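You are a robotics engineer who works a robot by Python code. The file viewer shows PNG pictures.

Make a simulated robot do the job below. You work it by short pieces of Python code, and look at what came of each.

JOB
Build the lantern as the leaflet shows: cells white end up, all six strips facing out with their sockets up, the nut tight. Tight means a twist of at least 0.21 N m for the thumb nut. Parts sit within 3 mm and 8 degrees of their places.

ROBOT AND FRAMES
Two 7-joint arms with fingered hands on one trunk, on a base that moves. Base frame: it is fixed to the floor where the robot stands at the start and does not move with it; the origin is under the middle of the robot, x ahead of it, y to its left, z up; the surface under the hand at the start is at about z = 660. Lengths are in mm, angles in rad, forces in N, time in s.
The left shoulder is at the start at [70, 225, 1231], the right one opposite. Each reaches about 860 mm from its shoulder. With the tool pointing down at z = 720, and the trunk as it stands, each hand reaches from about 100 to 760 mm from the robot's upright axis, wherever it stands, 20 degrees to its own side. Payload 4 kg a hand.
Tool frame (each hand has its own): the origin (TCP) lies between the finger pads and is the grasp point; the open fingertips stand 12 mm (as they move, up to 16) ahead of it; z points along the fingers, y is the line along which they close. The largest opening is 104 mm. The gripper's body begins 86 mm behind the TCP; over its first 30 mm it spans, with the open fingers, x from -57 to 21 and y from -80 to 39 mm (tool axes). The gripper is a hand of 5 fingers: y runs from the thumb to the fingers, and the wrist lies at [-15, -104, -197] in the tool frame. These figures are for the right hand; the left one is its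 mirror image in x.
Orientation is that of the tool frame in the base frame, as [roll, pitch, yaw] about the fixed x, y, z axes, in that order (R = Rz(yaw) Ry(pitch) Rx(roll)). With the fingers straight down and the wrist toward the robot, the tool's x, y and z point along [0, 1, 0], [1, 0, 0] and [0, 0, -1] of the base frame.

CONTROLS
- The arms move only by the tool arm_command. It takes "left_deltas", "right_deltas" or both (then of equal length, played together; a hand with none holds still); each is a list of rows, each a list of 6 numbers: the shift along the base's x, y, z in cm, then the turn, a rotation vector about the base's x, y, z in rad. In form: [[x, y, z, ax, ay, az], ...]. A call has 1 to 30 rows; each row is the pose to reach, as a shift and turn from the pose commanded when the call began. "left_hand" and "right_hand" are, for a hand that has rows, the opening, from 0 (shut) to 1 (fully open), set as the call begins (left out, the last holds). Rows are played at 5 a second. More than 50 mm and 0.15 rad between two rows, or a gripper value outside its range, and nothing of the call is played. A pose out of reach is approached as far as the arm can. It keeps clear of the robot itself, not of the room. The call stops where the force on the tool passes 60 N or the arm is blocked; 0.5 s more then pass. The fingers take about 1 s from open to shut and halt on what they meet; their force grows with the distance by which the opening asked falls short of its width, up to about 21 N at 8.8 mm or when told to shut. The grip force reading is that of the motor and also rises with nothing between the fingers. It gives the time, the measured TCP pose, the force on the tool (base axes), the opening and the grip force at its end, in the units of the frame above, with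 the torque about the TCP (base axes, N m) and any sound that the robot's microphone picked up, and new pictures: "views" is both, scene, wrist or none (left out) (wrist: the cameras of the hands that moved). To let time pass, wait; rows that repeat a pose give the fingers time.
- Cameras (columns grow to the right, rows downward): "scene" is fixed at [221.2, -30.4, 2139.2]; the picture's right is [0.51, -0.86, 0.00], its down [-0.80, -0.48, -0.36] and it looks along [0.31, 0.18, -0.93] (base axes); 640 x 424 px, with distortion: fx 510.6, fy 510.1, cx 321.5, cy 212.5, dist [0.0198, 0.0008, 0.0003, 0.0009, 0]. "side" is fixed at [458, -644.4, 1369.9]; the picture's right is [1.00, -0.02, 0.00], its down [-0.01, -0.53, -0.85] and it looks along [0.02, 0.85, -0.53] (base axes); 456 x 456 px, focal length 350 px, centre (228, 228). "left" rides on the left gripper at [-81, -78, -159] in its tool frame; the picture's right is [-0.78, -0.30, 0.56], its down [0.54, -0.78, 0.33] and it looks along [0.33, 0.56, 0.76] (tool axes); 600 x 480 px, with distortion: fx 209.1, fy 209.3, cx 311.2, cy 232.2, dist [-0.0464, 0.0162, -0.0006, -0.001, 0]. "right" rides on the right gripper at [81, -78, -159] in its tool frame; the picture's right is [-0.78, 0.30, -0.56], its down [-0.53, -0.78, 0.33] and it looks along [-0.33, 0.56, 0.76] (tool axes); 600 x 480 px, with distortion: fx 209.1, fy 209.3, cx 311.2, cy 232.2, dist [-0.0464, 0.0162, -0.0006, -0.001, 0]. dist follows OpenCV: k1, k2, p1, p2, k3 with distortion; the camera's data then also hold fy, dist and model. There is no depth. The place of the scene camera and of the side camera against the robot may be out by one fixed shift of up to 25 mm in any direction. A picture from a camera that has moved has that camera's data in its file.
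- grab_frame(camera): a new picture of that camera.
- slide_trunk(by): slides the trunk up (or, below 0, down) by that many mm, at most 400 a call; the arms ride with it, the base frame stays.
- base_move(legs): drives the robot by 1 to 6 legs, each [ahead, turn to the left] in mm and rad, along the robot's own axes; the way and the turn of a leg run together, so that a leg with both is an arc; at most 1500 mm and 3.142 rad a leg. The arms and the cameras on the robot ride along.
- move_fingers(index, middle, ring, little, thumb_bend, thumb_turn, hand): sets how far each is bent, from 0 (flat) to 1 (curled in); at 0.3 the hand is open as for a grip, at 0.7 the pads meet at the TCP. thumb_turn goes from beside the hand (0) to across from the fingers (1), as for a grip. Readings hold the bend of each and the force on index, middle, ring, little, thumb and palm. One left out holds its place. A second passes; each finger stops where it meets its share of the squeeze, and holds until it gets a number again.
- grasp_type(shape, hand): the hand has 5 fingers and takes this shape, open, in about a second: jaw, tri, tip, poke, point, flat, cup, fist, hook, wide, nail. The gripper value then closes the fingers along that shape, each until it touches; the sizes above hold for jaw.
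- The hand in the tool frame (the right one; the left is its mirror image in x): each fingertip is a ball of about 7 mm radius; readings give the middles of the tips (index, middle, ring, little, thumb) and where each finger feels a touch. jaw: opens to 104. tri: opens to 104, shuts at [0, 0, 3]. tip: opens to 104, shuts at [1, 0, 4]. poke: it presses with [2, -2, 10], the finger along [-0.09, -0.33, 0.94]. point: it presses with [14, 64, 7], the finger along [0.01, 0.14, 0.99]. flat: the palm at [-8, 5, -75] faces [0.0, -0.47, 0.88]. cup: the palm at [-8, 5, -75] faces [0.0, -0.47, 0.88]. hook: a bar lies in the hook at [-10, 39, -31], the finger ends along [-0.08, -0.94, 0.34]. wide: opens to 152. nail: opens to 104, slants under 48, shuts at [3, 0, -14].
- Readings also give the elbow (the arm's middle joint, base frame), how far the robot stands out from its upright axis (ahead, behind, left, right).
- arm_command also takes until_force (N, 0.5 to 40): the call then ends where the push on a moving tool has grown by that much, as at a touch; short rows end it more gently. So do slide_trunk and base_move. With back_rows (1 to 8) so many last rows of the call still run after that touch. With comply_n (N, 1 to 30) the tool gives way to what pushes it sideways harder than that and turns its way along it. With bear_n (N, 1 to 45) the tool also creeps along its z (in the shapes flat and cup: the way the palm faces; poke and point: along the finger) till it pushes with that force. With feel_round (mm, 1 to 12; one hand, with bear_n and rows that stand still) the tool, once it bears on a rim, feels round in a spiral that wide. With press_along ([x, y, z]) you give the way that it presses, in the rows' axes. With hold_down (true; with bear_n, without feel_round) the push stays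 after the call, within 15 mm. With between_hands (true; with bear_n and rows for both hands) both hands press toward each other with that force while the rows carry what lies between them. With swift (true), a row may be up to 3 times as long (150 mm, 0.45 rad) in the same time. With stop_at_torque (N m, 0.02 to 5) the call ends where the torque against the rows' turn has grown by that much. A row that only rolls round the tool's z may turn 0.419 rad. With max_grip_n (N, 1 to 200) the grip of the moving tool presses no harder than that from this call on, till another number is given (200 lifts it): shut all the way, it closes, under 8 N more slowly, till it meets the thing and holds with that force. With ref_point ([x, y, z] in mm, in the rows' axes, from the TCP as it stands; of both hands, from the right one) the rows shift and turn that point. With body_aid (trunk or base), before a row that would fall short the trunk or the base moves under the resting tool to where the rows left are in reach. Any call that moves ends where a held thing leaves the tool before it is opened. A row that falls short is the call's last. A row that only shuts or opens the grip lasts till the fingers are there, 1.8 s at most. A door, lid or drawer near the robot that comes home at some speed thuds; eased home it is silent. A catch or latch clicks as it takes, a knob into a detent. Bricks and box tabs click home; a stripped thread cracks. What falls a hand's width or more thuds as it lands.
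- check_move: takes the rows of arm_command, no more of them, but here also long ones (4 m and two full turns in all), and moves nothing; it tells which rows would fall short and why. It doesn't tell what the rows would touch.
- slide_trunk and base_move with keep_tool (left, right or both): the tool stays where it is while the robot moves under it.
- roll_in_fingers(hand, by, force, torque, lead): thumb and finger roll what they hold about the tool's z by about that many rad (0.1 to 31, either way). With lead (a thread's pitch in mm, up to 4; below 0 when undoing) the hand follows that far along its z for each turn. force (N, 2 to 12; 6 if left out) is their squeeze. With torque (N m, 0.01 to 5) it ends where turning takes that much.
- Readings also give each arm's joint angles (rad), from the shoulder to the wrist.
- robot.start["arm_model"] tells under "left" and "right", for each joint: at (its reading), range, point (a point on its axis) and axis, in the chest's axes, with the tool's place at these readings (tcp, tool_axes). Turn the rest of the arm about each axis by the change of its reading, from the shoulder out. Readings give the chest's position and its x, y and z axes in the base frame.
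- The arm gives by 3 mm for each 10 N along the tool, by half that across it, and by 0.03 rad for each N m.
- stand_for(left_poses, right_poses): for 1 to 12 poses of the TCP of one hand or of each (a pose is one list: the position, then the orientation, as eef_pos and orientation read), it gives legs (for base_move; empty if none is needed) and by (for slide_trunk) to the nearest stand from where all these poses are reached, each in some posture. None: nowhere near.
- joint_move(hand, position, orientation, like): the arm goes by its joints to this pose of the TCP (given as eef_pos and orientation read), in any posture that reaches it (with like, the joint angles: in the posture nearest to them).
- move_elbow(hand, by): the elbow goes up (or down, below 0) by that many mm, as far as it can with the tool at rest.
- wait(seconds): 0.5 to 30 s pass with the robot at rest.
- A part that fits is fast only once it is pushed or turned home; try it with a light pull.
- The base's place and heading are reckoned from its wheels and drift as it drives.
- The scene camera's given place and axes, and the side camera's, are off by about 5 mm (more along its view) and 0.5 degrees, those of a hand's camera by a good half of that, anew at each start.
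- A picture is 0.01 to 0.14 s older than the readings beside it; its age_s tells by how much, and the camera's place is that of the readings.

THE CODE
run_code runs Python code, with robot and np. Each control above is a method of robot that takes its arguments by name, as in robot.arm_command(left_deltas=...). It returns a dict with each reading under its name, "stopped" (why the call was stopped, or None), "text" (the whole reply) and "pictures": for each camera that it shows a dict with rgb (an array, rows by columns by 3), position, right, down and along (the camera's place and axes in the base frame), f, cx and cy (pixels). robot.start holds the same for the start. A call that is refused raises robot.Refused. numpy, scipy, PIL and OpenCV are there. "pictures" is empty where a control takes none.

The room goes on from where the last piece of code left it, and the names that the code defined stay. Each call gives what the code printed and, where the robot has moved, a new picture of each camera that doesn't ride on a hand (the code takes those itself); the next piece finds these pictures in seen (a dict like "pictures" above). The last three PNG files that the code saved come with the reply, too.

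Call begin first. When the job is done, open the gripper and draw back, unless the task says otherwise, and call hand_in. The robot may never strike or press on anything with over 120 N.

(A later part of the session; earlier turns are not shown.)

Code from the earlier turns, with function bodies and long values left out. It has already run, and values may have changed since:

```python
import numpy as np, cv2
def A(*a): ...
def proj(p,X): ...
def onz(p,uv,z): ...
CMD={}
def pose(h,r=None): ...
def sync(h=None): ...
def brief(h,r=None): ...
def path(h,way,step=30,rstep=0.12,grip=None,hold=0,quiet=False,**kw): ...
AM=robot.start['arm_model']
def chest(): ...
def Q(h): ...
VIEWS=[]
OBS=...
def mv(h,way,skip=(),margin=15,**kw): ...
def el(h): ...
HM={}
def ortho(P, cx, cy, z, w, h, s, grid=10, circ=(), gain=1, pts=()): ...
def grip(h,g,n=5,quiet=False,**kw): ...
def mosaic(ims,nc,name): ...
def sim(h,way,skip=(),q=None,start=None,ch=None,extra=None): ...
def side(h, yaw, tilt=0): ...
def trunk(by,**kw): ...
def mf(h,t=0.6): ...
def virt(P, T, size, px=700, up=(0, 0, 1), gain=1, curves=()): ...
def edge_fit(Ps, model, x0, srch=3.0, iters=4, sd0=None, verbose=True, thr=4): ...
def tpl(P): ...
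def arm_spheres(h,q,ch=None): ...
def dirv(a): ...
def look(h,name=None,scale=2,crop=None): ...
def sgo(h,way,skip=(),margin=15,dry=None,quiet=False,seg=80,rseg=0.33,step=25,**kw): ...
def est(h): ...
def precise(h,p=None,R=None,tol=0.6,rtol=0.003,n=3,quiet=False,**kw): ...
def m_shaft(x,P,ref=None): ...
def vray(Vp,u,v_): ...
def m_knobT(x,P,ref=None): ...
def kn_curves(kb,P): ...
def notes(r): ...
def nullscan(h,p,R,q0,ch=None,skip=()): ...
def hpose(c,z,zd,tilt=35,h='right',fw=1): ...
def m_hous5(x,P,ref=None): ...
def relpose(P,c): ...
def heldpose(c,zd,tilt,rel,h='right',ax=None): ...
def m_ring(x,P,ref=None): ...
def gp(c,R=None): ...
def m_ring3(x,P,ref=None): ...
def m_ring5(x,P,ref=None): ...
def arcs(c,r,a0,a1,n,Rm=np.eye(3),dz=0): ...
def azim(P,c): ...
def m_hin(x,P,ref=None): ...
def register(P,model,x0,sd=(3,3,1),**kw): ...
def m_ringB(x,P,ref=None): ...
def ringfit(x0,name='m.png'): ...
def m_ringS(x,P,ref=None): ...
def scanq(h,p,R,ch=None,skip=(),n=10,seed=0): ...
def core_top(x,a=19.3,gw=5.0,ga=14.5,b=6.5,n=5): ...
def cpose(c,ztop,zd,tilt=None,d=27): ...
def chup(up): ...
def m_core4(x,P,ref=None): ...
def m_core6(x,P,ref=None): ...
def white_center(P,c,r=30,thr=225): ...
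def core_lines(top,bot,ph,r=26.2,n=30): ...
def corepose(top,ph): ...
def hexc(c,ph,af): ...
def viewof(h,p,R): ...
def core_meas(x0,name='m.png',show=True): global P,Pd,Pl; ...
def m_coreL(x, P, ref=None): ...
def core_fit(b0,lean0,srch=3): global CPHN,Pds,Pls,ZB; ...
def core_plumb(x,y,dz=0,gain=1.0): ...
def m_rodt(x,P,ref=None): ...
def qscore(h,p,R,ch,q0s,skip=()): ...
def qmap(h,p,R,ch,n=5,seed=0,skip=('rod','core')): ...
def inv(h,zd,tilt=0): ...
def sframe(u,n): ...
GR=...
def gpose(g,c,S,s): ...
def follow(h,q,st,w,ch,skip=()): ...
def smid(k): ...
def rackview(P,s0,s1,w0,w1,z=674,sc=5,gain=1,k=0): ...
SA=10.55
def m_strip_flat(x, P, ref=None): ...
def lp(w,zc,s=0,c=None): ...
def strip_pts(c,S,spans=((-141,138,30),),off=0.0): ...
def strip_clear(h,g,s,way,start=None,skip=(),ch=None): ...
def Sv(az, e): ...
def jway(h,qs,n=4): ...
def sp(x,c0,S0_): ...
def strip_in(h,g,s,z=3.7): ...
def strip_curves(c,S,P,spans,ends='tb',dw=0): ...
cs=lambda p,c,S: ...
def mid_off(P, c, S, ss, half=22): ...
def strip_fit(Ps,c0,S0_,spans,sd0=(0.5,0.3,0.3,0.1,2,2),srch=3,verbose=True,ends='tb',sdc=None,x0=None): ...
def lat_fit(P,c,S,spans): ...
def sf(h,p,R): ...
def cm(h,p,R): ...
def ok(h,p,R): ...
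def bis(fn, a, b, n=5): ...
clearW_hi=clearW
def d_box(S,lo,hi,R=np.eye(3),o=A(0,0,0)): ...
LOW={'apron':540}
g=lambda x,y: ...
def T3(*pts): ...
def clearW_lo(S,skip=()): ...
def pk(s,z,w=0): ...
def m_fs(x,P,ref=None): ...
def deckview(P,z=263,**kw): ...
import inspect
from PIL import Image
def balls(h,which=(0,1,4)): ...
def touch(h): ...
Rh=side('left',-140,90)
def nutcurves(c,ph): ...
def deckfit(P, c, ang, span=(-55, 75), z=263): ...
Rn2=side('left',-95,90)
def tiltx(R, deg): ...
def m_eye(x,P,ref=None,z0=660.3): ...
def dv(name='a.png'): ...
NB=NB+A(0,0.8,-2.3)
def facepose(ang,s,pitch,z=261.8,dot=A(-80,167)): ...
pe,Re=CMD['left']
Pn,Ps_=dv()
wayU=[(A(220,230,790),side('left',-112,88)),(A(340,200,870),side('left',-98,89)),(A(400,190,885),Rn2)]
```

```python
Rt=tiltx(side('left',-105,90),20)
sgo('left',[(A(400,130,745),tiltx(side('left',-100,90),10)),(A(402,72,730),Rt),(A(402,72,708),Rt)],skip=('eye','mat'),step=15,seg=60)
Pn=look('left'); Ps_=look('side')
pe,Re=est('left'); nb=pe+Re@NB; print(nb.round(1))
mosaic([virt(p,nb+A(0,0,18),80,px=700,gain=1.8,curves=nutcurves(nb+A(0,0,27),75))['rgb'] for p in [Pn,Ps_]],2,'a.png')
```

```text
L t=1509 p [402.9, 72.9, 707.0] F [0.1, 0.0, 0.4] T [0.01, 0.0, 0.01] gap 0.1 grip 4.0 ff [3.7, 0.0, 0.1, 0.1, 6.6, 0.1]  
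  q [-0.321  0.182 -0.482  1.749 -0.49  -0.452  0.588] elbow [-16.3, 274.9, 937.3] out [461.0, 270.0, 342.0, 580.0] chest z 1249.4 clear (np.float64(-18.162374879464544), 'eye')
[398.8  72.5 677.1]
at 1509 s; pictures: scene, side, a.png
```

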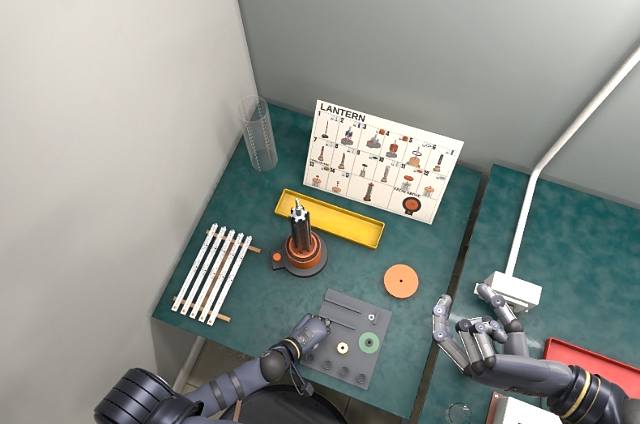

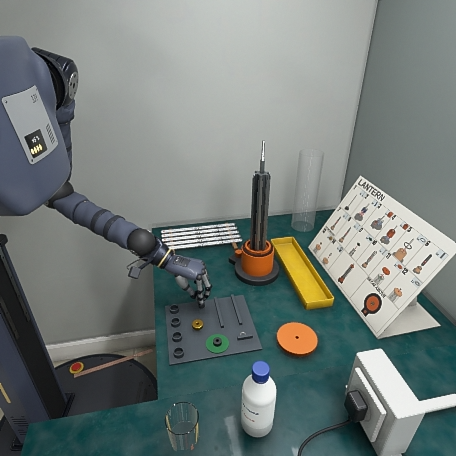

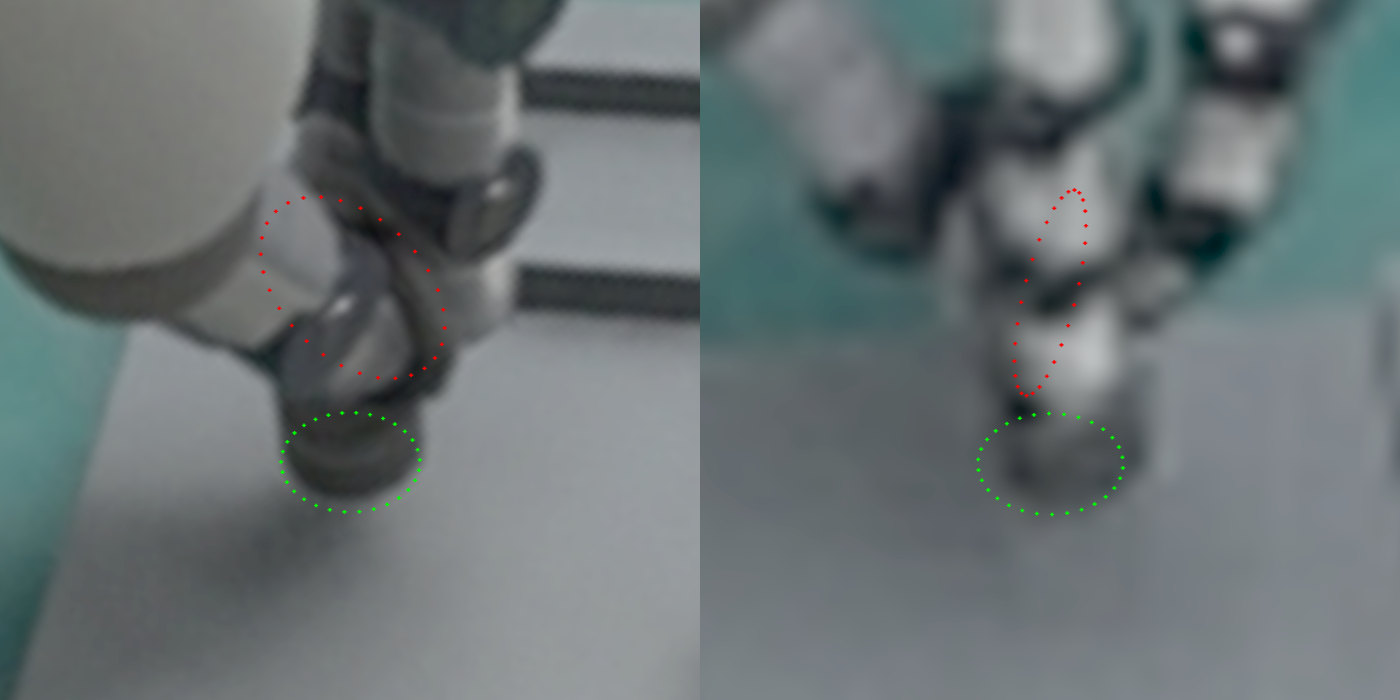

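```python
pe,Re=CMD['left']
r=path('left',[(pe+A(0,0,-8),Re)],step=2.5,hold=2,until_force=2,quiet=True)
for k in range(10):
    pe,Re=CMD['left']
    r=path('left',[(pe+A(0,0,-0.8),Re)],step=1,hold=3,quiet=True)
    f=mf('left'); print(CMD['left'][0].round(1), est('left')[0].round(1), f)
    if f[2]>0.4: break
grip('left',0.08,n=5,quiet=True); grip('left',0.16,n=4,quiet=True); grip('left',0.27,n=5)
pe,Re=CMD['left']
mv('left',[(pe+A(0,0,40),Re)],skip=('eye','mat'),step=6,hold=1)
Pn=look('left'); Ps_=look('side')
xe4=edge_fit([dict(p,nomask=1) for p in [Pn,Ps_]],lambda x,P,ref=None:m_eye(x,P,ref,666.3),A(400,72,692,75,12,2.4,8.3,0,0,0),srch=3,iters=5,sd0=(3,3,1,10,.3,.3,.3,0.5,1,1))
mosaic([virt(p,(400,72,690),80,px=700,gain=1.8,curves=m_eye(xe4,p,None,666.3))['rgb'] for p in [Pn,Ps_]],2,'a.png')
```

```text
[402.   72.  699.2] [402.   72.6 698.6] [-0.18  0.38 -0.15]
[402.   72.  698.4] [402.4  73.3 697.4] [ 0.1   0.24 -0.21]
[402.   72.  697.6] [402.4  73.3 697.4] [-0.06 -0.01  0.11]
[402.   72.  696.8] [401.9  72.7 697. ] [ 0.02 -0.25  0.9 ]
L t=1521 p [402.6, 71.9, 696.8] F [0.5, 0.9, -0.7] T [0.0, 0.0, -0.02] gap 26.9 grip 0.0 ff [0.1, 0.0, 0.0, 0.0, 0.0, 0.1]  
L t=1523 p [402.7, 73.0, 736.8] F [-0.2, 0.2, 0.0] T [0.01, 0.01, -0.02] gap 26.9 grip 0.0 ff [0.0, 0.1, 0.1, 0.0, 0.1, 0.1]  
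fit [400.69  73.89 691.6   74.13  10.72   3.64   8.26  -0.16   0.     0.  ] n 80 med px 0.19
at 1523 s; pictures: scene, side, a.png
```

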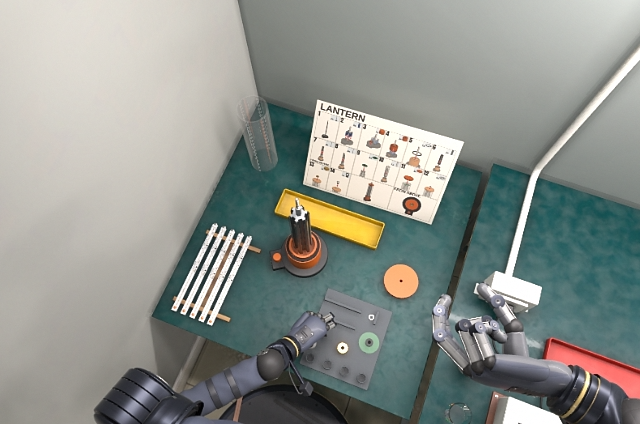

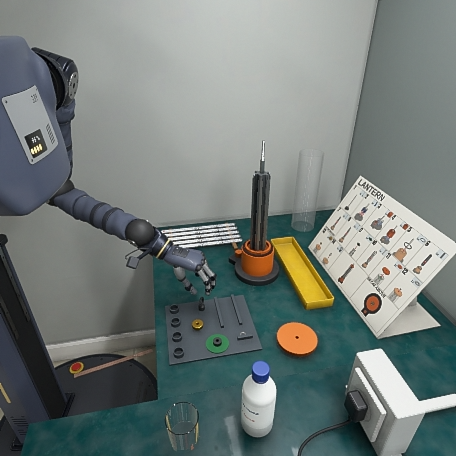

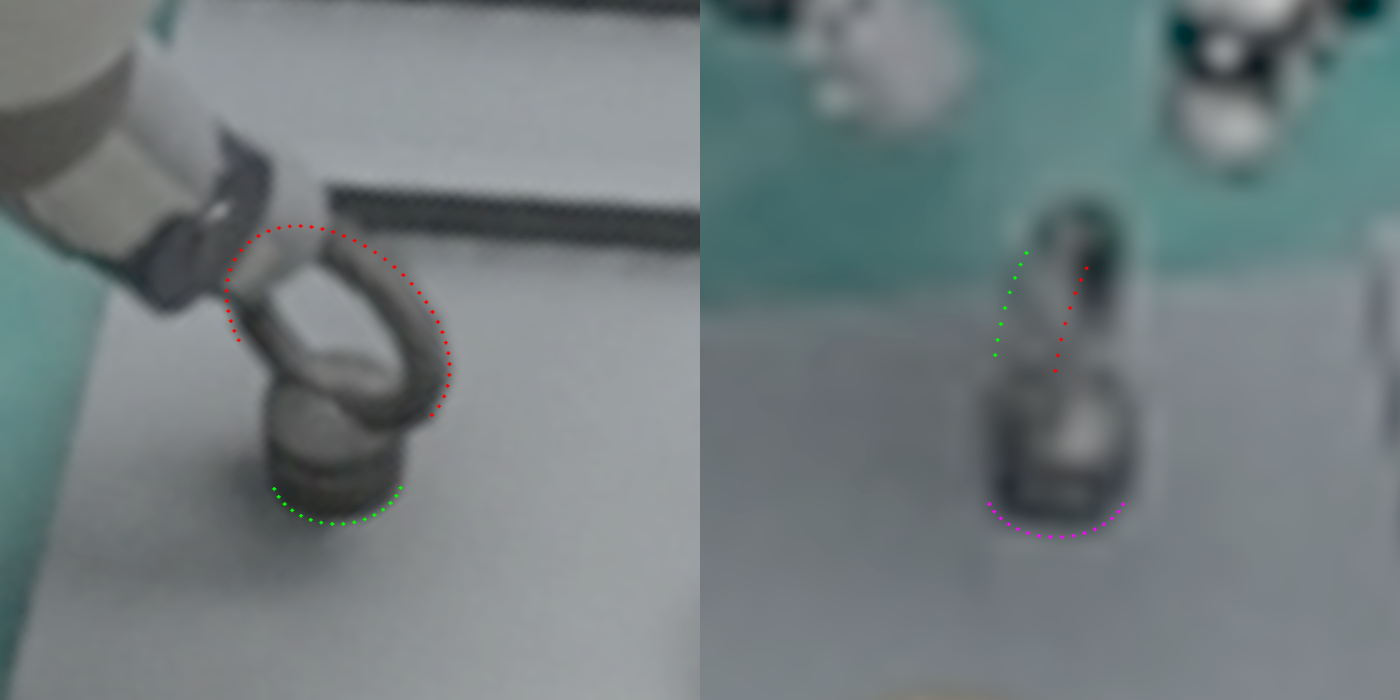

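```python
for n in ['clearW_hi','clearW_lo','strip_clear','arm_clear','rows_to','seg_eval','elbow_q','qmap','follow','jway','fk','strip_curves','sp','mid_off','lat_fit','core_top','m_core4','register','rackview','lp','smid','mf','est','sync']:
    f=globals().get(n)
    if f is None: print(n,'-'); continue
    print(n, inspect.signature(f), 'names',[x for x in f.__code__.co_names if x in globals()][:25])
print({k:(np.round(v,0).tolist() if not isinstance(v,(int,float)) else v) for k,v in OBS.items()} if isinstance(OBS,dict) else OBS)
print({k:v.round().tolist() for k,v in GR.items()})
for j,(nm) in enumerate(robot.start['arm_model']['left']['joints'] if 'joints' in robot.start['arm_model']['left'] else robot.start['arm_model']['left']): print(nm if not isinstance(nm,dict) else nm.get('range'))
```

```text
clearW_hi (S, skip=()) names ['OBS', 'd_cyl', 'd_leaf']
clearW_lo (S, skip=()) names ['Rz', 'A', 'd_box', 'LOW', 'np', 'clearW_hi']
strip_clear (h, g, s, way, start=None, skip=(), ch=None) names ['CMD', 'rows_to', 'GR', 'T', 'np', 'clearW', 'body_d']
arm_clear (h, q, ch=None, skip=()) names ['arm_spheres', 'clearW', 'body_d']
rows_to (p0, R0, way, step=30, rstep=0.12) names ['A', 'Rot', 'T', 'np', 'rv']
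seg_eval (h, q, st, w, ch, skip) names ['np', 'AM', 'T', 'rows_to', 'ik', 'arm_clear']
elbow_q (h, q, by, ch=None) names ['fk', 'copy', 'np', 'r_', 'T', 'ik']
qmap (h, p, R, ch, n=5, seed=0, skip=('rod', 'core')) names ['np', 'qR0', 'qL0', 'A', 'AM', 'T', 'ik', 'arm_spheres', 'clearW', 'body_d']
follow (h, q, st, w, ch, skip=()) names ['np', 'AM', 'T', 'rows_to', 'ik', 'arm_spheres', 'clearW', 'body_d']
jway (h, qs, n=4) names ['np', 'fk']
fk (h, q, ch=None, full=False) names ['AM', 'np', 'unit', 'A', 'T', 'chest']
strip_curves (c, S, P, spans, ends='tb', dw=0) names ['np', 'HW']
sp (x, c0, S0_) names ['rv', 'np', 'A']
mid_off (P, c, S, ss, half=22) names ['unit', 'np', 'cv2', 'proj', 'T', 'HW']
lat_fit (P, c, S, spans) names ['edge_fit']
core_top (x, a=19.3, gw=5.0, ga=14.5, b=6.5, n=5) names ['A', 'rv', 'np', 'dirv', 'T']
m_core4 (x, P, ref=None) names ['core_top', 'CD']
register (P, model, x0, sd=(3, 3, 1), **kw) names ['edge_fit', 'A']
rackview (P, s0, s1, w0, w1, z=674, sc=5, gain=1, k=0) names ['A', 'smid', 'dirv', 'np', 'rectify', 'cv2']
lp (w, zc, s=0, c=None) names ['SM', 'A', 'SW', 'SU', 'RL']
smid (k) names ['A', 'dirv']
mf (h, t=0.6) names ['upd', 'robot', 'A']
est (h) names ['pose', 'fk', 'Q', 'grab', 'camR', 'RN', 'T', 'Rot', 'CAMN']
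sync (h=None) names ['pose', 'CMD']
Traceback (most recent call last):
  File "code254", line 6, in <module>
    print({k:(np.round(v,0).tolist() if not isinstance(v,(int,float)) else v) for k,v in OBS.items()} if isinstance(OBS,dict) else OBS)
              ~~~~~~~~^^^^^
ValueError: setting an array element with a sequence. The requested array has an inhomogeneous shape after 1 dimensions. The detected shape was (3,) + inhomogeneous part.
at 1523 s; pictures: none, as the robot has not moved
```

```python
print(OBS); print(LOW)
print({k:v.round().tolist() for k,v in GR.items()})
print(AM['left'] if isinstance(AM,dict) and not hasattr(AM['left'],'keys') else {k:np.round(v,2).tolist() if not isinstance(v,(str,dict,list)) else str(v)[:700] for k,v in AM['left'].items()})
print(strip_clear('left','N_face',120,[CMD['left']]))
```

```text
{'tube': ((np.float64(771.8), np.float64(528.6)), 43, 961), 'rod': (array([571.3, 243.2]), 6, 1092), 'base': (array([571.8, 244. ]), 71, 683), 'bottle': ((514, -297), 45, 900), 'glass': ((387, -319), 45, 820), 'box': ((765, -330), 100, 895), 'tray1': ((680, 350), 50, 693), 'tray2': ((700, 240), 50, 693), 'tray3': ((725, 110), 50, 693), 'mat': ((430, 10), 110, 690), 'dev': ((430, -520), 140, 880), 'eye': ((390, 68), 18, 712), 'knob': (array([515.595, 302.903]), 12, 700), 'housing': ((571.6, 243.6), 50, 756), 'lip': ((571.6, 243.6), 39.5, 766), 'core': ((571.3, 243.5), 27, 1006)}
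{'apron': 540}
{'L': [[-1.0, 0.0, 0.0], [0.0, 1.0, 0.0], [0.0, 0.0, -1.0]], 'N_edge_LED': [[1.0, 0.0, 0.0], [0.0, -1.0, 0.0], [0.0, 0.0, -1.0]], 'I_edge_back': [[-1.0, 0.0, 0.0], [0.0, -1.0, 0.0], [0.0, 0.0, 1.0]], 'I_edge_LED': [[-1.0, 0.0, 0.0], [0.0, 1.0, 0.0], [0.0, 0.0, -1.0]], 'N_edge_back': [[1.0, 0.0, 0.0], [0.0, 1.0, 0.0], [0.0, 0.0, 1.0]], 'N_face': [[1.0, 0.0, 0.0], [0.0, 0.0, -1.0], [0.0, 1.0, 0.0]], 'I_face': [[-1.0, 0.0, 0.0], [0.0, 0.0, -1.0], [0.0, -1.0, 0.0]]}
{'at': '[-0.11153, 0.65206, 0.53686, 2.12948, 0.81926, -1.56765, -0.02321]', 'range': '[[-1.15192, 2.96706], [-0.40143, 2.56563], [-2.56563, 2.56563], [0.03491, 2.51327], [-2.86234, 2.86234], [-2.00713, 2.00713], [-3.00197, 3.00197]]', 'point': '[[69.8, 154.8, 0.1], [69.8, 224.8, 0.1], [61.1, 284.9, -78.1], [58.4, 433.2, -256.3], [145.7, 450.1, -208.0], [314.4, 454.9, -81.6], [347.5, 454.9, -125.6]]', 'axis': '[[0.0, -1.0, -0.0002], [0.9938, 0.0, -0.1112], [0.0883, -0.607, 0.7898], [0.4503, -0.6829, -0.5752], [-0.8003, -0.0229, -0.5992], [0.0181, -0.9997, 0.0142], [-0.6018, 0.0004, 0.7986]]', 'slides': '[False, False, False, False, False, False, False]', 'tcp': '[418.9, 439.9, -278.9]', 'tool_axes': '[[0.0005, 1.0, -0.0002], [1.0, -0.0005, 0.0], [0.0, -0.0002, -1.0]]'}
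(12.3, 'eye')
at 1523 s; pictures: none, as the robot has not moved
```

```python
GR['L_face']=np.array([[-1,0,0],[0,0,1],[0,1,0.]])
OBS['eye']=((400.7,73.9),18,712)
clearW=clearW_lo
DOT=A(-78,160); FANG=22.5
pF,RF=facepose(FANG,120,30,dot=DOT); print(pF.round(1), np.abs(RF-tiltx(side('left',FANG,90),-60)).max())
dz=1400-chest()[0][2]; chH=chup(dz); q0=Q('left'); st0=(CMD['left'][0]+A(0,0,dz),CMD['left'][1])
cands={
 'a':[(A(400,190,920),side('left',-60,70)),(A(320,250,860),side('left',-30,80)),(A(200,270,780),tiltx(side('left',0,90),-20)),(A(110,265,730),tiltx(side('left',15,90),-45)),(A(100,262,720),RF)],
 'b':[(A(400,190,920),side('left',-60,70)),(A(330,230,860),tiltx(side('left',-35,75),-20)),(A(210,250,790),tiltx(side('left',-5,80),-45)),(A(100,262,720),RF)],
 'c':[(A(420,190,940),side('left',-50,50)),(A(330,220,860),tiltx(side('left',-25,60),-30)),(A(210,240,780),tiltx(side('left',0,75),-50)),(A(100,262,700),RF)],
}
for k,w in cands.items():
    print(k)
    for n in range(1,len(w)+1):
        r=sgo('left',w[:n],skip=('eye',),dry=(q0,st0,chH),seg=60)
    print(' strip',strip_clear('left','L_face',120,w[1:],start=w[0],ch=chH))
```

```text
[162.6 262.9 263.6] 2.220446049250313e-16
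a
dry [400. 190. 920.] (89.7, 'column') 0 elbow moves [] [-0.39  0.1  -0.12  2.07 -0.16 -0.97  0.85] elbow [ -38.  254. 1089.] arm/body 90 49
dry [320. 250. 860.] (-13.7, 'column') 0 elbow moves [] [-0.54 -0.23  0.03  1.98 -0.69 -0.96  1.18] elbow [ -77.  151. 1113.] arm/body -14 -48
dry [200. 270. 780.] (-13.7, 'column') 0 elbow moves [-9] [-0.6  -0.08  0.11  1.86 -0.32 -1.23  1.54] elbow [-100.  200. 1117.] arm/body 35 -1
dry [110. 265. 730.] (-13.7, 'column') 0.0 elbow moves [-9, 10] [-0.79  0.26  0.04  1.63  0.47 -0.83  1.68] elbow [-142.  312. 1162.] arm/body 95 113
dry [100. 262. 720.] (-13.7, 'column') 0.0 elbow moves [-9, 10] [-0.78  0.37 -0.01  1.42  1.11 -0.63  1.34] elbow [-132.  346. 1167.] arm/body 64 146
 strip (56.7, 'column')
b
dry [400. 190. 920.] (89.7, 'column') 0 elbow moves [] [-0.39  0.1  -0.12  2.07 -0.16 -0.97  0.85] elbow [ -38.  254. 1089.] arm/body 90 49
dry [330. 230. 860.] (68.9, 'column') 0 elbow moves [] [-0.45  0.02  0.05  2.   -0.05 -1.17  0.98] elbow [ -56.  234. 1094.] arm/body 69 36
dry [210. 250. 790.] (62.1, 'column') 0 elbow moves [] [-0.62 -0.01  0.3   1.82  0.39 -1.13  1.07] elbow [-106.  228. 1120.] arm/body 63 27
dry [100. 262. 720.] (62.1, 'column') 0 elbow moves [10] [-0.74  0.11  0.31  1.42  0.95 -0.88  1.13] elbow [-136.  267. 1144.] arm/body 91 67
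 strip (56.7, 'column')
c
dry [420. 190. 940.] (83.5, 'column') 0 elbow moves [] [-0.46  0.07 -0.04  2.05 -0.03 -0.68  1.04] elbow [ -59.  248. 1096.] arm/body 83 50
dry [330. 220. 860.] (83.5, 'column') 0 elbow moves [] [-0.55  0.17  0.05  1.96  0.29 -0.89  1.13] elbow [ -83.  281. 1112.] arm/body 102 81
dry [210. 240. 780.] (83.5, 'column') 0 elbow moves [] [-0.68  0.16  0.16  1.75  0.59 -0.9   1.21] elbow [-121.  281. 1135.] arm/body 97 80
dry [100. 262. 700.] (71.7, 'slab') 0 elbow moves [] [-0.7   0.15  0.25  1.32  1.   -0.81  1.1 ] elbow [-124.  280. 1138.] arm/body 96 79
 strip (56.7, 'column')
at 1523 s; pictures: none, as the robot has not moved
```

```python
r=trunk(1400-chest()[0][2]); sync('left'); sync('right')
wayC=cands['c']
for w in wayC: sgo('left',[w],skip=('eye',),step=25,seg=60)
dz=1030-chest()[0][2]; st=CMD['left']
pre=pF-RF[:,2]*35
r1=sgo('left',[(pre+A(0,0,45),RF)],skip=('deck',),dry=(Q('left'),(st[0]+A(0,0,dz),st[1]),chup(dz)))
dz2=990-chest()[0][2]
r2=sgo('left',[(pre,RF),(pF,RF)],skip=('deck',),dry=(r1[0],(r1[1][0]+A(0,0,-40),RF),chup(dz2)))
```

```text
trunk [0.2, -0.5, 1397.1] None
L t=1530 p [418.7, 191.2, 940.6] F [-0.2, 0.3, -0.3] T [0.01, -0.02, 0.02] gap 26.9 grip 0.1 ff [0.1, 0.1, 0.0, 0.0, 0.0, 0.0]  
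  q [-0.456  0.216 -0.127  2.054 -0.113 -0.681  1.269] elbow [-56.0, 292.6, 1099.9] out [461.0, 270.0, 354.0, 579.0] chest z 1400.6 clear (np.float64(87.26498672051167), 'core')
L t=1532 p [330.6, 219.1, 861.3] F [0.1, -0.7, -0.5] T [0.03, 0.01, 0.0] gap 26.9 grip 0.2 ff [0.0, 0.0, 0.0, 0.0, 0.0, 0.1]  
  q [-0.548  0.339 -0.07   1.97   0.255 -0.852  1.36 ] elbow [-75.4, 331.0, 1125.0] out [461.0, 270.0, 398.0, 580.0] chest z 1400.3 clear (np.float64(85.75154503907666), 'lwall')
L t=1535 p [209.0, 242.9, 782.4] F [1.1, 0.0, -0.3] T [-0.01, -0.01, 0.02] gap 26.9 grip 0.0 ff [0.0, 0.0, 0.1, 0.0, 0.0, 0.1]  
  q [-0.71   0.347  0.003  1.758  0.599 -0.782  1.429] elbow [-115.7, 335.7, 1151.6] out [460.0, 270.0, 399.0, 579.0] chest z 1400.3 clear (np.float64(74.34753622640153), 'lwall')
L t=1538 p [99.0, 262.6, 700.2] F [0.4, 0.0, 0.3] T [0.02, -0.01, -0.02] gap 26.9 grip 0.0 ff [0.0, 0.0, 0.0, 0.0, 0.1, 0.1]  
  q [-0.724  0.328  0.017  1.321  1.138 -0.642  1.232] elbow [-122.5, 330.3, 1153.7] out [461.0, 270.0, 429.0, 579.0] chest z 1400.3 clear (np.float64(79.04297506637974), 'lwall')
dry [151. 291. 326.] (25.2, 'leg') 0 elbow moves [] [-0.6   0.37  0.02  1.25  1.14 -0.72  1.27] elbow [-86. 347. 765.] arm/body 71 146
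dry [163. 263. 264.] (25.3, 'leg') 0.0 elbow moves [] [-0.52  0.32 -0.02  1.16  1.09 -0.68  1.27] elbow [-69. 329. 708.] arm/body 92 128
at 1538 s; pictures: scene, side
```

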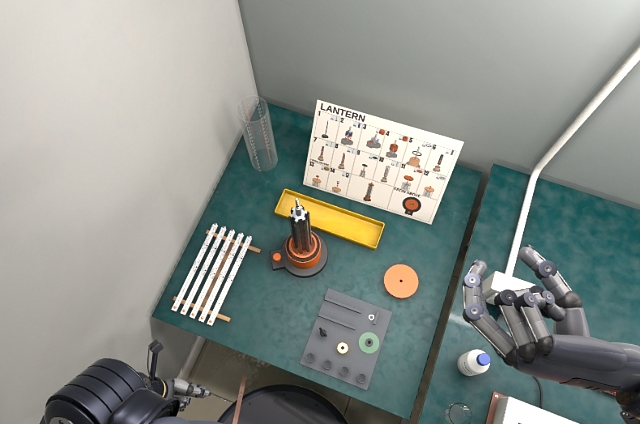

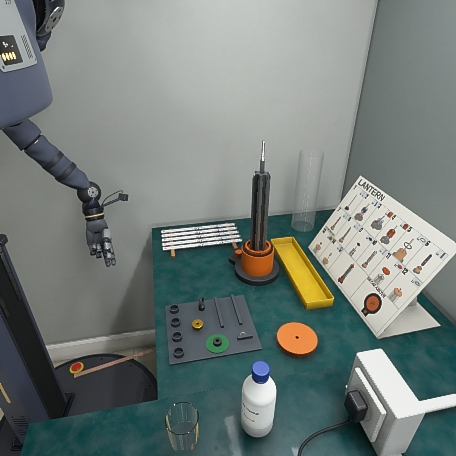

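```python
def sweep(h,dzs,skip=()):
    out=[]
    for dz in dzs:
        S=arm_spheres(h,Q(h),chup(dz)); out.append((int(dz),)+tuple(np.round(x) if not isinstance(x,str) else x for x in clearW(S,skip)))
    return out
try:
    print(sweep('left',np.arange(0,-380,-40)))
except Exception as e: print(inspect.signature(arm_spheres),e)
```

```text
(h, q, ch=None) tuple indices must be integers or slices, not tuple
at 1538 s; pictures: none, as the robot has not moved
```

```python
def sweep(h,dzs,skip=()):
    out=[]
    for dz in dzs:
        p,R=CMD[h]; st=(p+A(0,0,dz),R)
        m,e,q=sim(h,[(st[0]+A(0,0,-1),R)],skip,q=Q(h),start=st,ch=chup(dz)); out.append((int(dz),m))
    return out
print(sweep('left',np.arange(0,-380,-30)))
```

```text
[(0, (80.9, 'lwall')), (-30, (80.9, 'lwall')), (-60, (80.9, 'lwall')), (-90, (80.9, 'lwall')), (-120, (67.1, 'slab')), (-150, (49.9, 'slab')), (-180, (42.7, 'slab')), (-210, (42.6, 'slab')), (-240, (42.6, 'slab')), (-270, (48.6, 'slab')), (-300, (65.0, 'slab')), (-330, (68.8, 'apron')), (-360, (50.9, 'deck'))]
at 1538 s; pictures: none, as the robot has not moved
```

```python
r=trunk(-180); sync('left'); sync('right'); brief('left')
r=trunk(1040-chest()[0][2]); sync('left'); sync('right'); brief('left')
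Pa=look('left','a.png',scale=2)
Image.fromarray(ortho(Pa,70,210,262,260,340,2.6,grid=20,gain=1.5)).save('b.png')
```

```text
trunk [0.4, -0.7, 1221.3] None
L t=1540 p [99.3, 262.7, 522.4] F [0.1, -0.6, -0.7] T [0.01, -0.01, 0.01] gap 26.9 grip 0.0 ff [0.1, 0.1, 0.0, 0.1, 0.1, 0.0]  
trunk [-0.2, -0.0, 1040.0] None
L t=1543 p [99.7, 263.2, 340.7] F [0.1, 0.1, 0.5] T [0.01, -0.04, -0.02] gap 26.9 grip 0.1 ff [0.1, 0.0, 0.0, 0.1, 0.1, 0.0]
at 1543 s; pictures: scene, side, a.png, b.png
```

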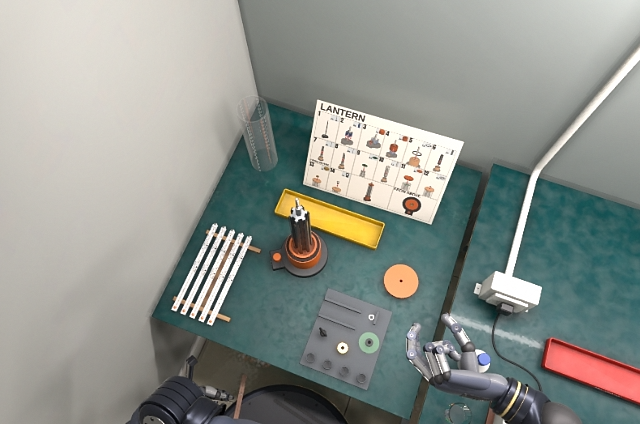

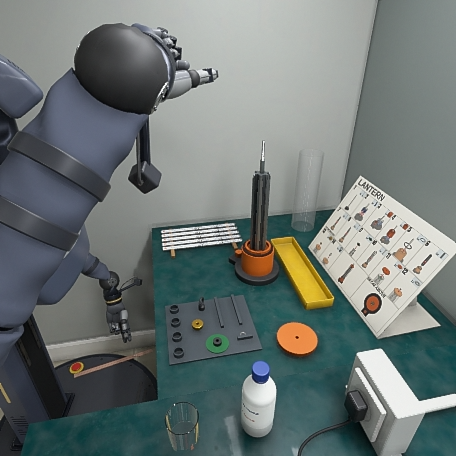

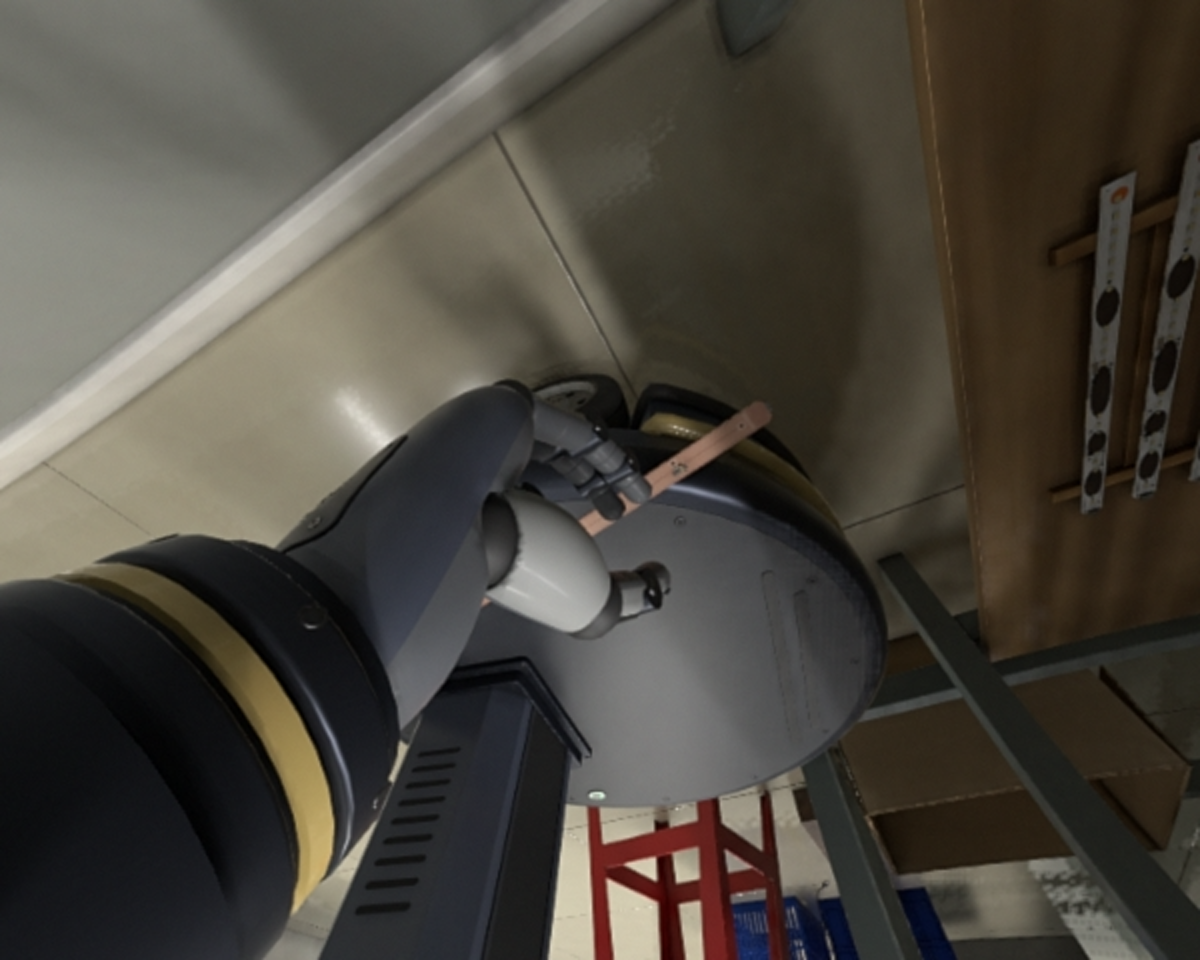

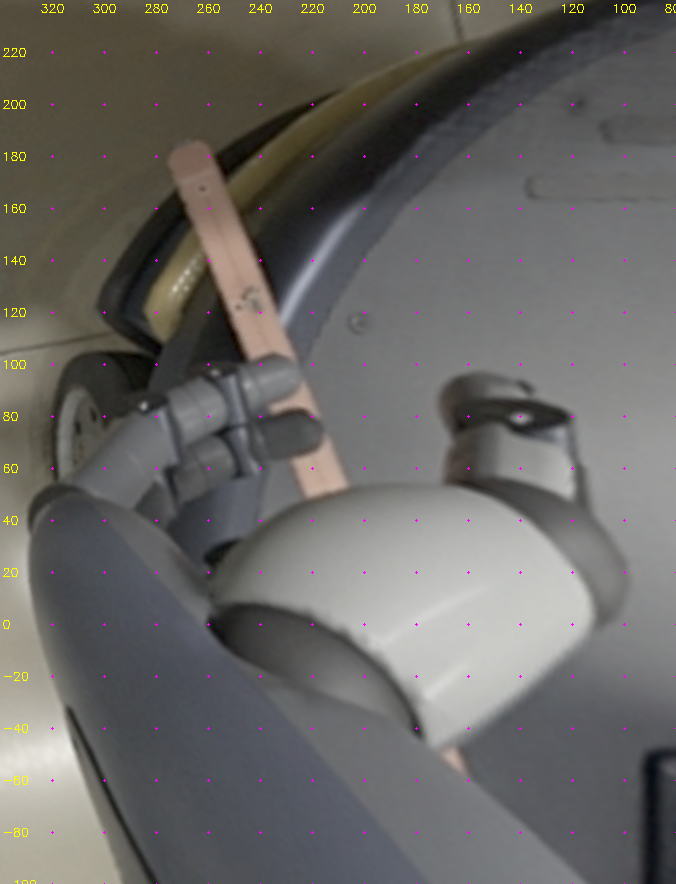

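```python
print('leg foot',[np.round(onz(Pa,uv,0)) for uv in [(366,28),(358,5),(395,3)]])
sgo('left',[(pre+A(0,0,50),RF)],skip=('deck',),step=12,seg=50)
r=trunk(990-chest()[0][2]); sync('left'); sync('right'); brief('left')
precise('left',pre,RF,skip=('deck',))
Pb=look('left')
def sline(c,ang,z=261.8,s0=20,s1=143):
    s=np.linspace(s0,s1,30)[:,None]; u=dirv(ang); n=dirv(ang+90); c=A(c[0],c[1],z)
    return [c+s*u+8*n,c+s*u-8*n]
FC3=A(DOT[0],DOT[1],261.8)+dirv(FANG)*141.7
Image.fromarray(virt(Pb,pF,130,px=900,gain=1.8,curves=sline(FC3,FANG)+balls('left'))['rgb']).save('a.png')
print(cm('left',pF,RF)[:300])
```

```text
leg foot [array([256., 481.,   0.]), array([248., 513.,   0.]), array([308., 497.,   0.])]
L t=1546 p [150.4, 290.5, 330.4] F [-1.0, -0.4, 0.0] T [-0.01, 0.01, -0.01] gap 26.9 grip 0.2 ff [0.0, 0.0, 0.1, 0.0, 0.0, 0.0]  
  q [-0.585  0.377  0.003  1.218  1.166 -0.695  1.248] elbow [-83.0, 346.5, 774.3] out [461.0, 270.0, 456.0, 580.0] chest z 1039.9 clear (np.float64(27.609033156585618), 'leg')
trunk [-0.5, 0.1, 989.2] None
L t=1547 p [150.0, 290.3, 280.1] F [0.9, 0.8, 0.3] T [-0.02, 0.0, -0.02] gap 26.9 grip 0.0 ff [0.0, 0.0, 0.0, 0.0, 0.0, 0.0]  
precise left 2 [151. 291. 281.] err [ 0.18 -0.13 -0.34] [-0.21 -0.14 -0.08]
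every row is in reach
left fingertips at the last pose, as now bent (base frame): [[169.0, 273.0, 243.0], [153.0, 266.0, 243.0], [123.0, 295.0, 297.0], [111.0, 295.0, 301.0], [168.0, 250.0, 281.0]]
at 1550 s; pictures: scene, side, a.png
```

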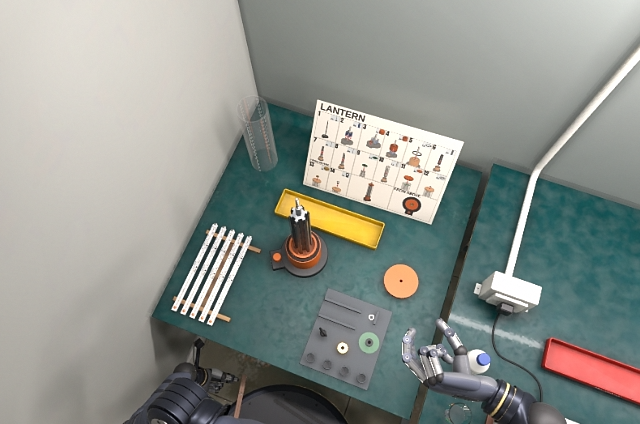

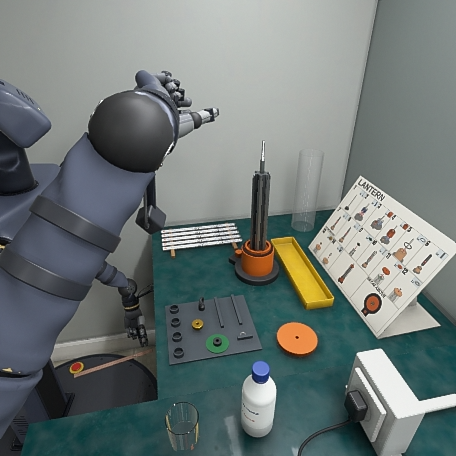

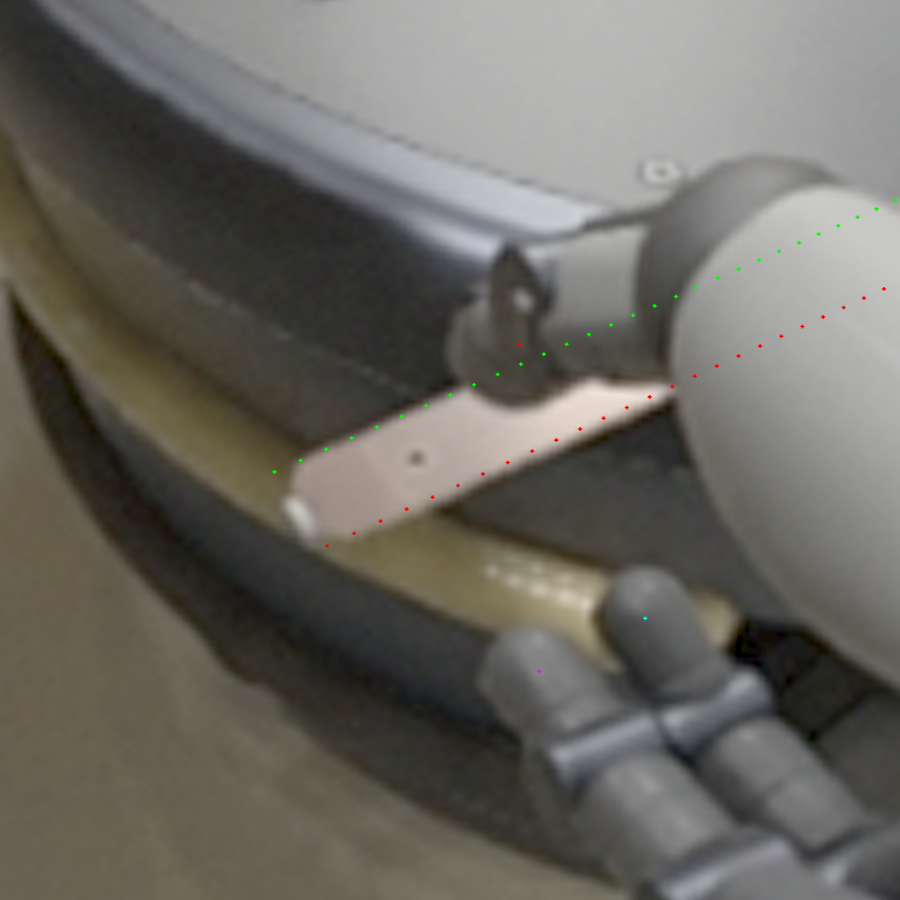

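```python
best=[]
for P in VIEWS:
    if P.get('h') in ('left','right') and 'rgb' in P:
        X=smid(1); X=A(X[0],X[1],674)+dirv(SA)*125
        d=X-P['position']
        if d@P['along']>0:
            u=proj(P,X)
            if 20<u[0]<580 and 20<u[1]<460 and HM[P['h']][int(u[1]),int(u[0])]: best.append((np.linalg.norm(d),P['id']))
best.sort(); print(best[:8])
ims=[]
for d,i in best[:3]:
    im=rackview(VIEWS[i],70,155,-25,50,sc=8,gain=1.2,k=1); ims.append(im if isinstance(im,np.ndarray) else im['rgb'])
mosaic(ims,2,'a.png')
```

```text
[(np.float64(333.8739030113653), 56), (np.float64(384.36004372049007), 59), (np.float64(385.22888924672907), 13), (np.float64(386.24207083447726), 12), (np.float64(412.2817519676737), 8), (np.float64(418.8773863550402), 14), (np.float64(436.23198500652325), 17), (np.float64(448.4318287117636), 15)]
at 1550 s; pictures: a.png
```

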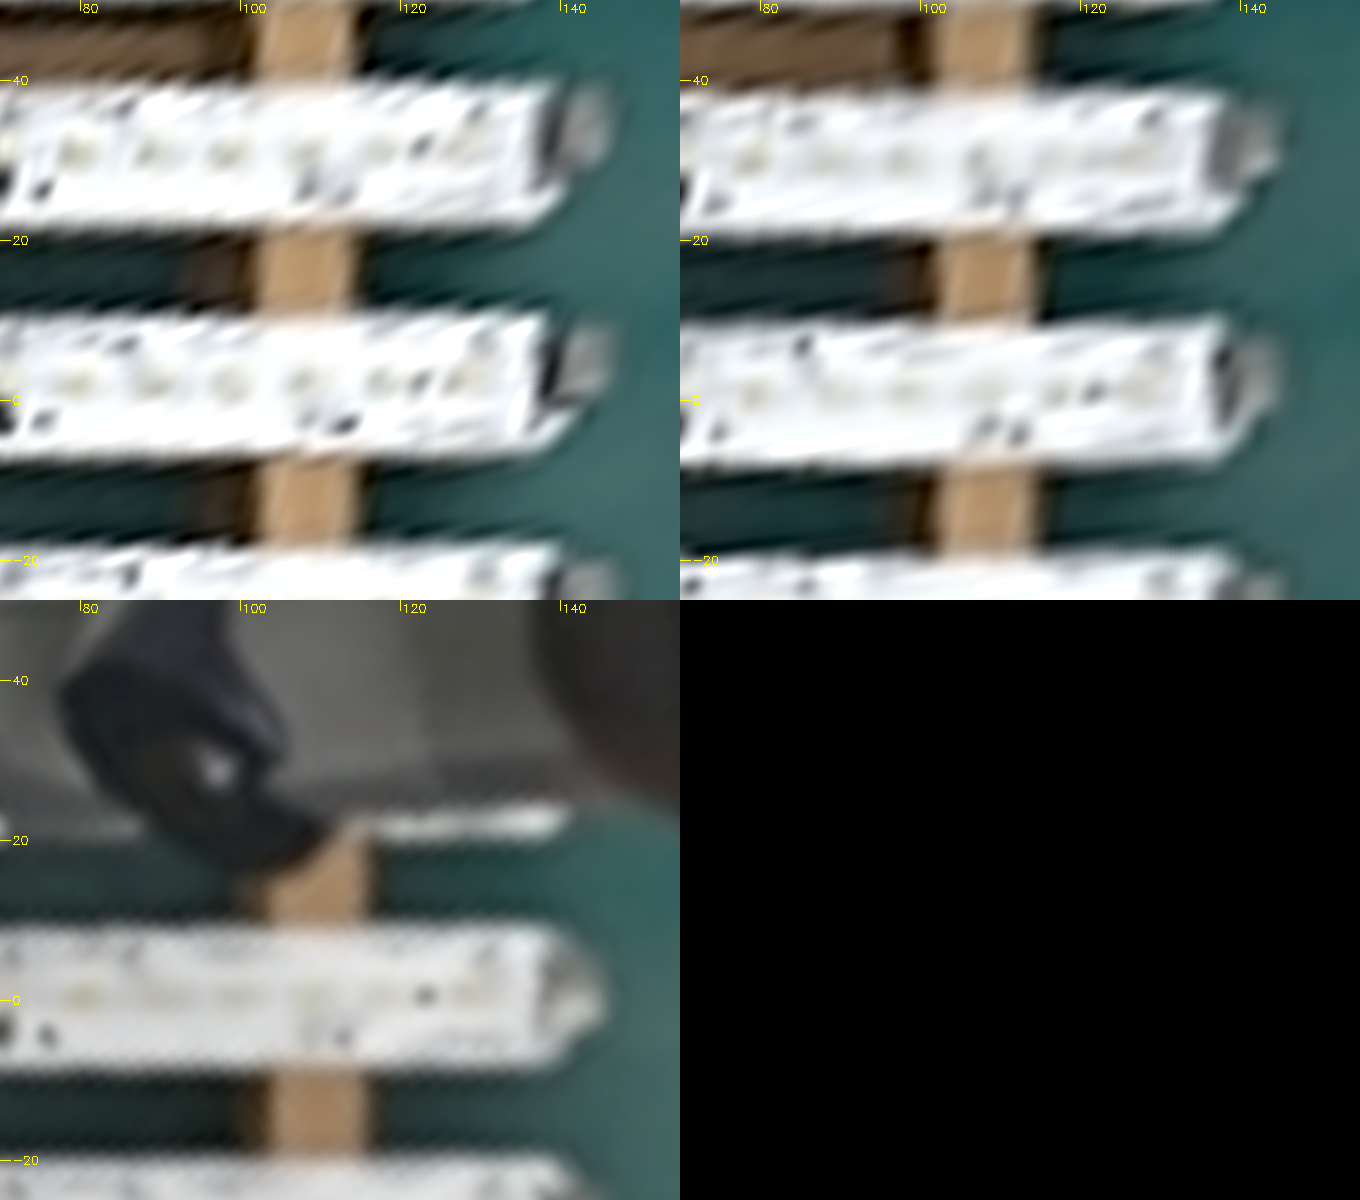

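```python
sG=118
cG=A(DOT[0],DOT[1],265.0)+dirv(FANG)*(141.7+sG)+dirv(FANG-90)*1.2
pG=cG-RF@A(0,-1,3.8)
print(pG.round(1), cm('left',pG,RF)[:22])
off=CMD['left'][0]-est('left')[0]
r=path('left',[(pG-RF[:,2]*20,RF),(pG,RF)],step=3,hold=2,until_force=2)
precise('left',pG,RF,skip=('deck',))
Pb=look('left'); Ps_=look('side')
print(np.round(balls('left'),1), touch('left'))
mosaic([virt(Pb,pF,100,px=700,gain=1.8,curves=sline(FC3,FANG)+balls('left'))['rgb'],virt(Ps_,pF,140,px=700,gain=1.5,curves=sline(FC3,FANG)+balls('left'))['rgb']],2,'a.png')
```

```text
[160.9 261.8 266. ] every row is in reach

L t=1553 p [162.1, 262.2, 265.4] F [0.1, -0.7, -0.3] T [0.01, -0.02, -0.04] gap 26.9 grip 0.1 ff [0.0, 0.0, 0.0, 0.0, 0.0, 0.1]  
precise left 2 [160.9 261.8 266. ] err [-0.67 -0.53  0.85] [ 0.17 -0.14  0.04]
[[165.8 270.9 246.6]
 [150.3 265.1 247.1]
 [165.6 249.  284.8]] ['left_finger forces: [0.1, 0.0, 0.0, 0.0, 0.0, 0.0]', 'left_fingertips: [[-8.8, 21.0, 4.3], [7.8, 20.8, 3.5], [25.3, -6.4, -55.6], [35.3, -7.9, -62.7], [-0.3, -22.2, 2.6]]']
at 1555 s; pictures: scene, side, a.png
```

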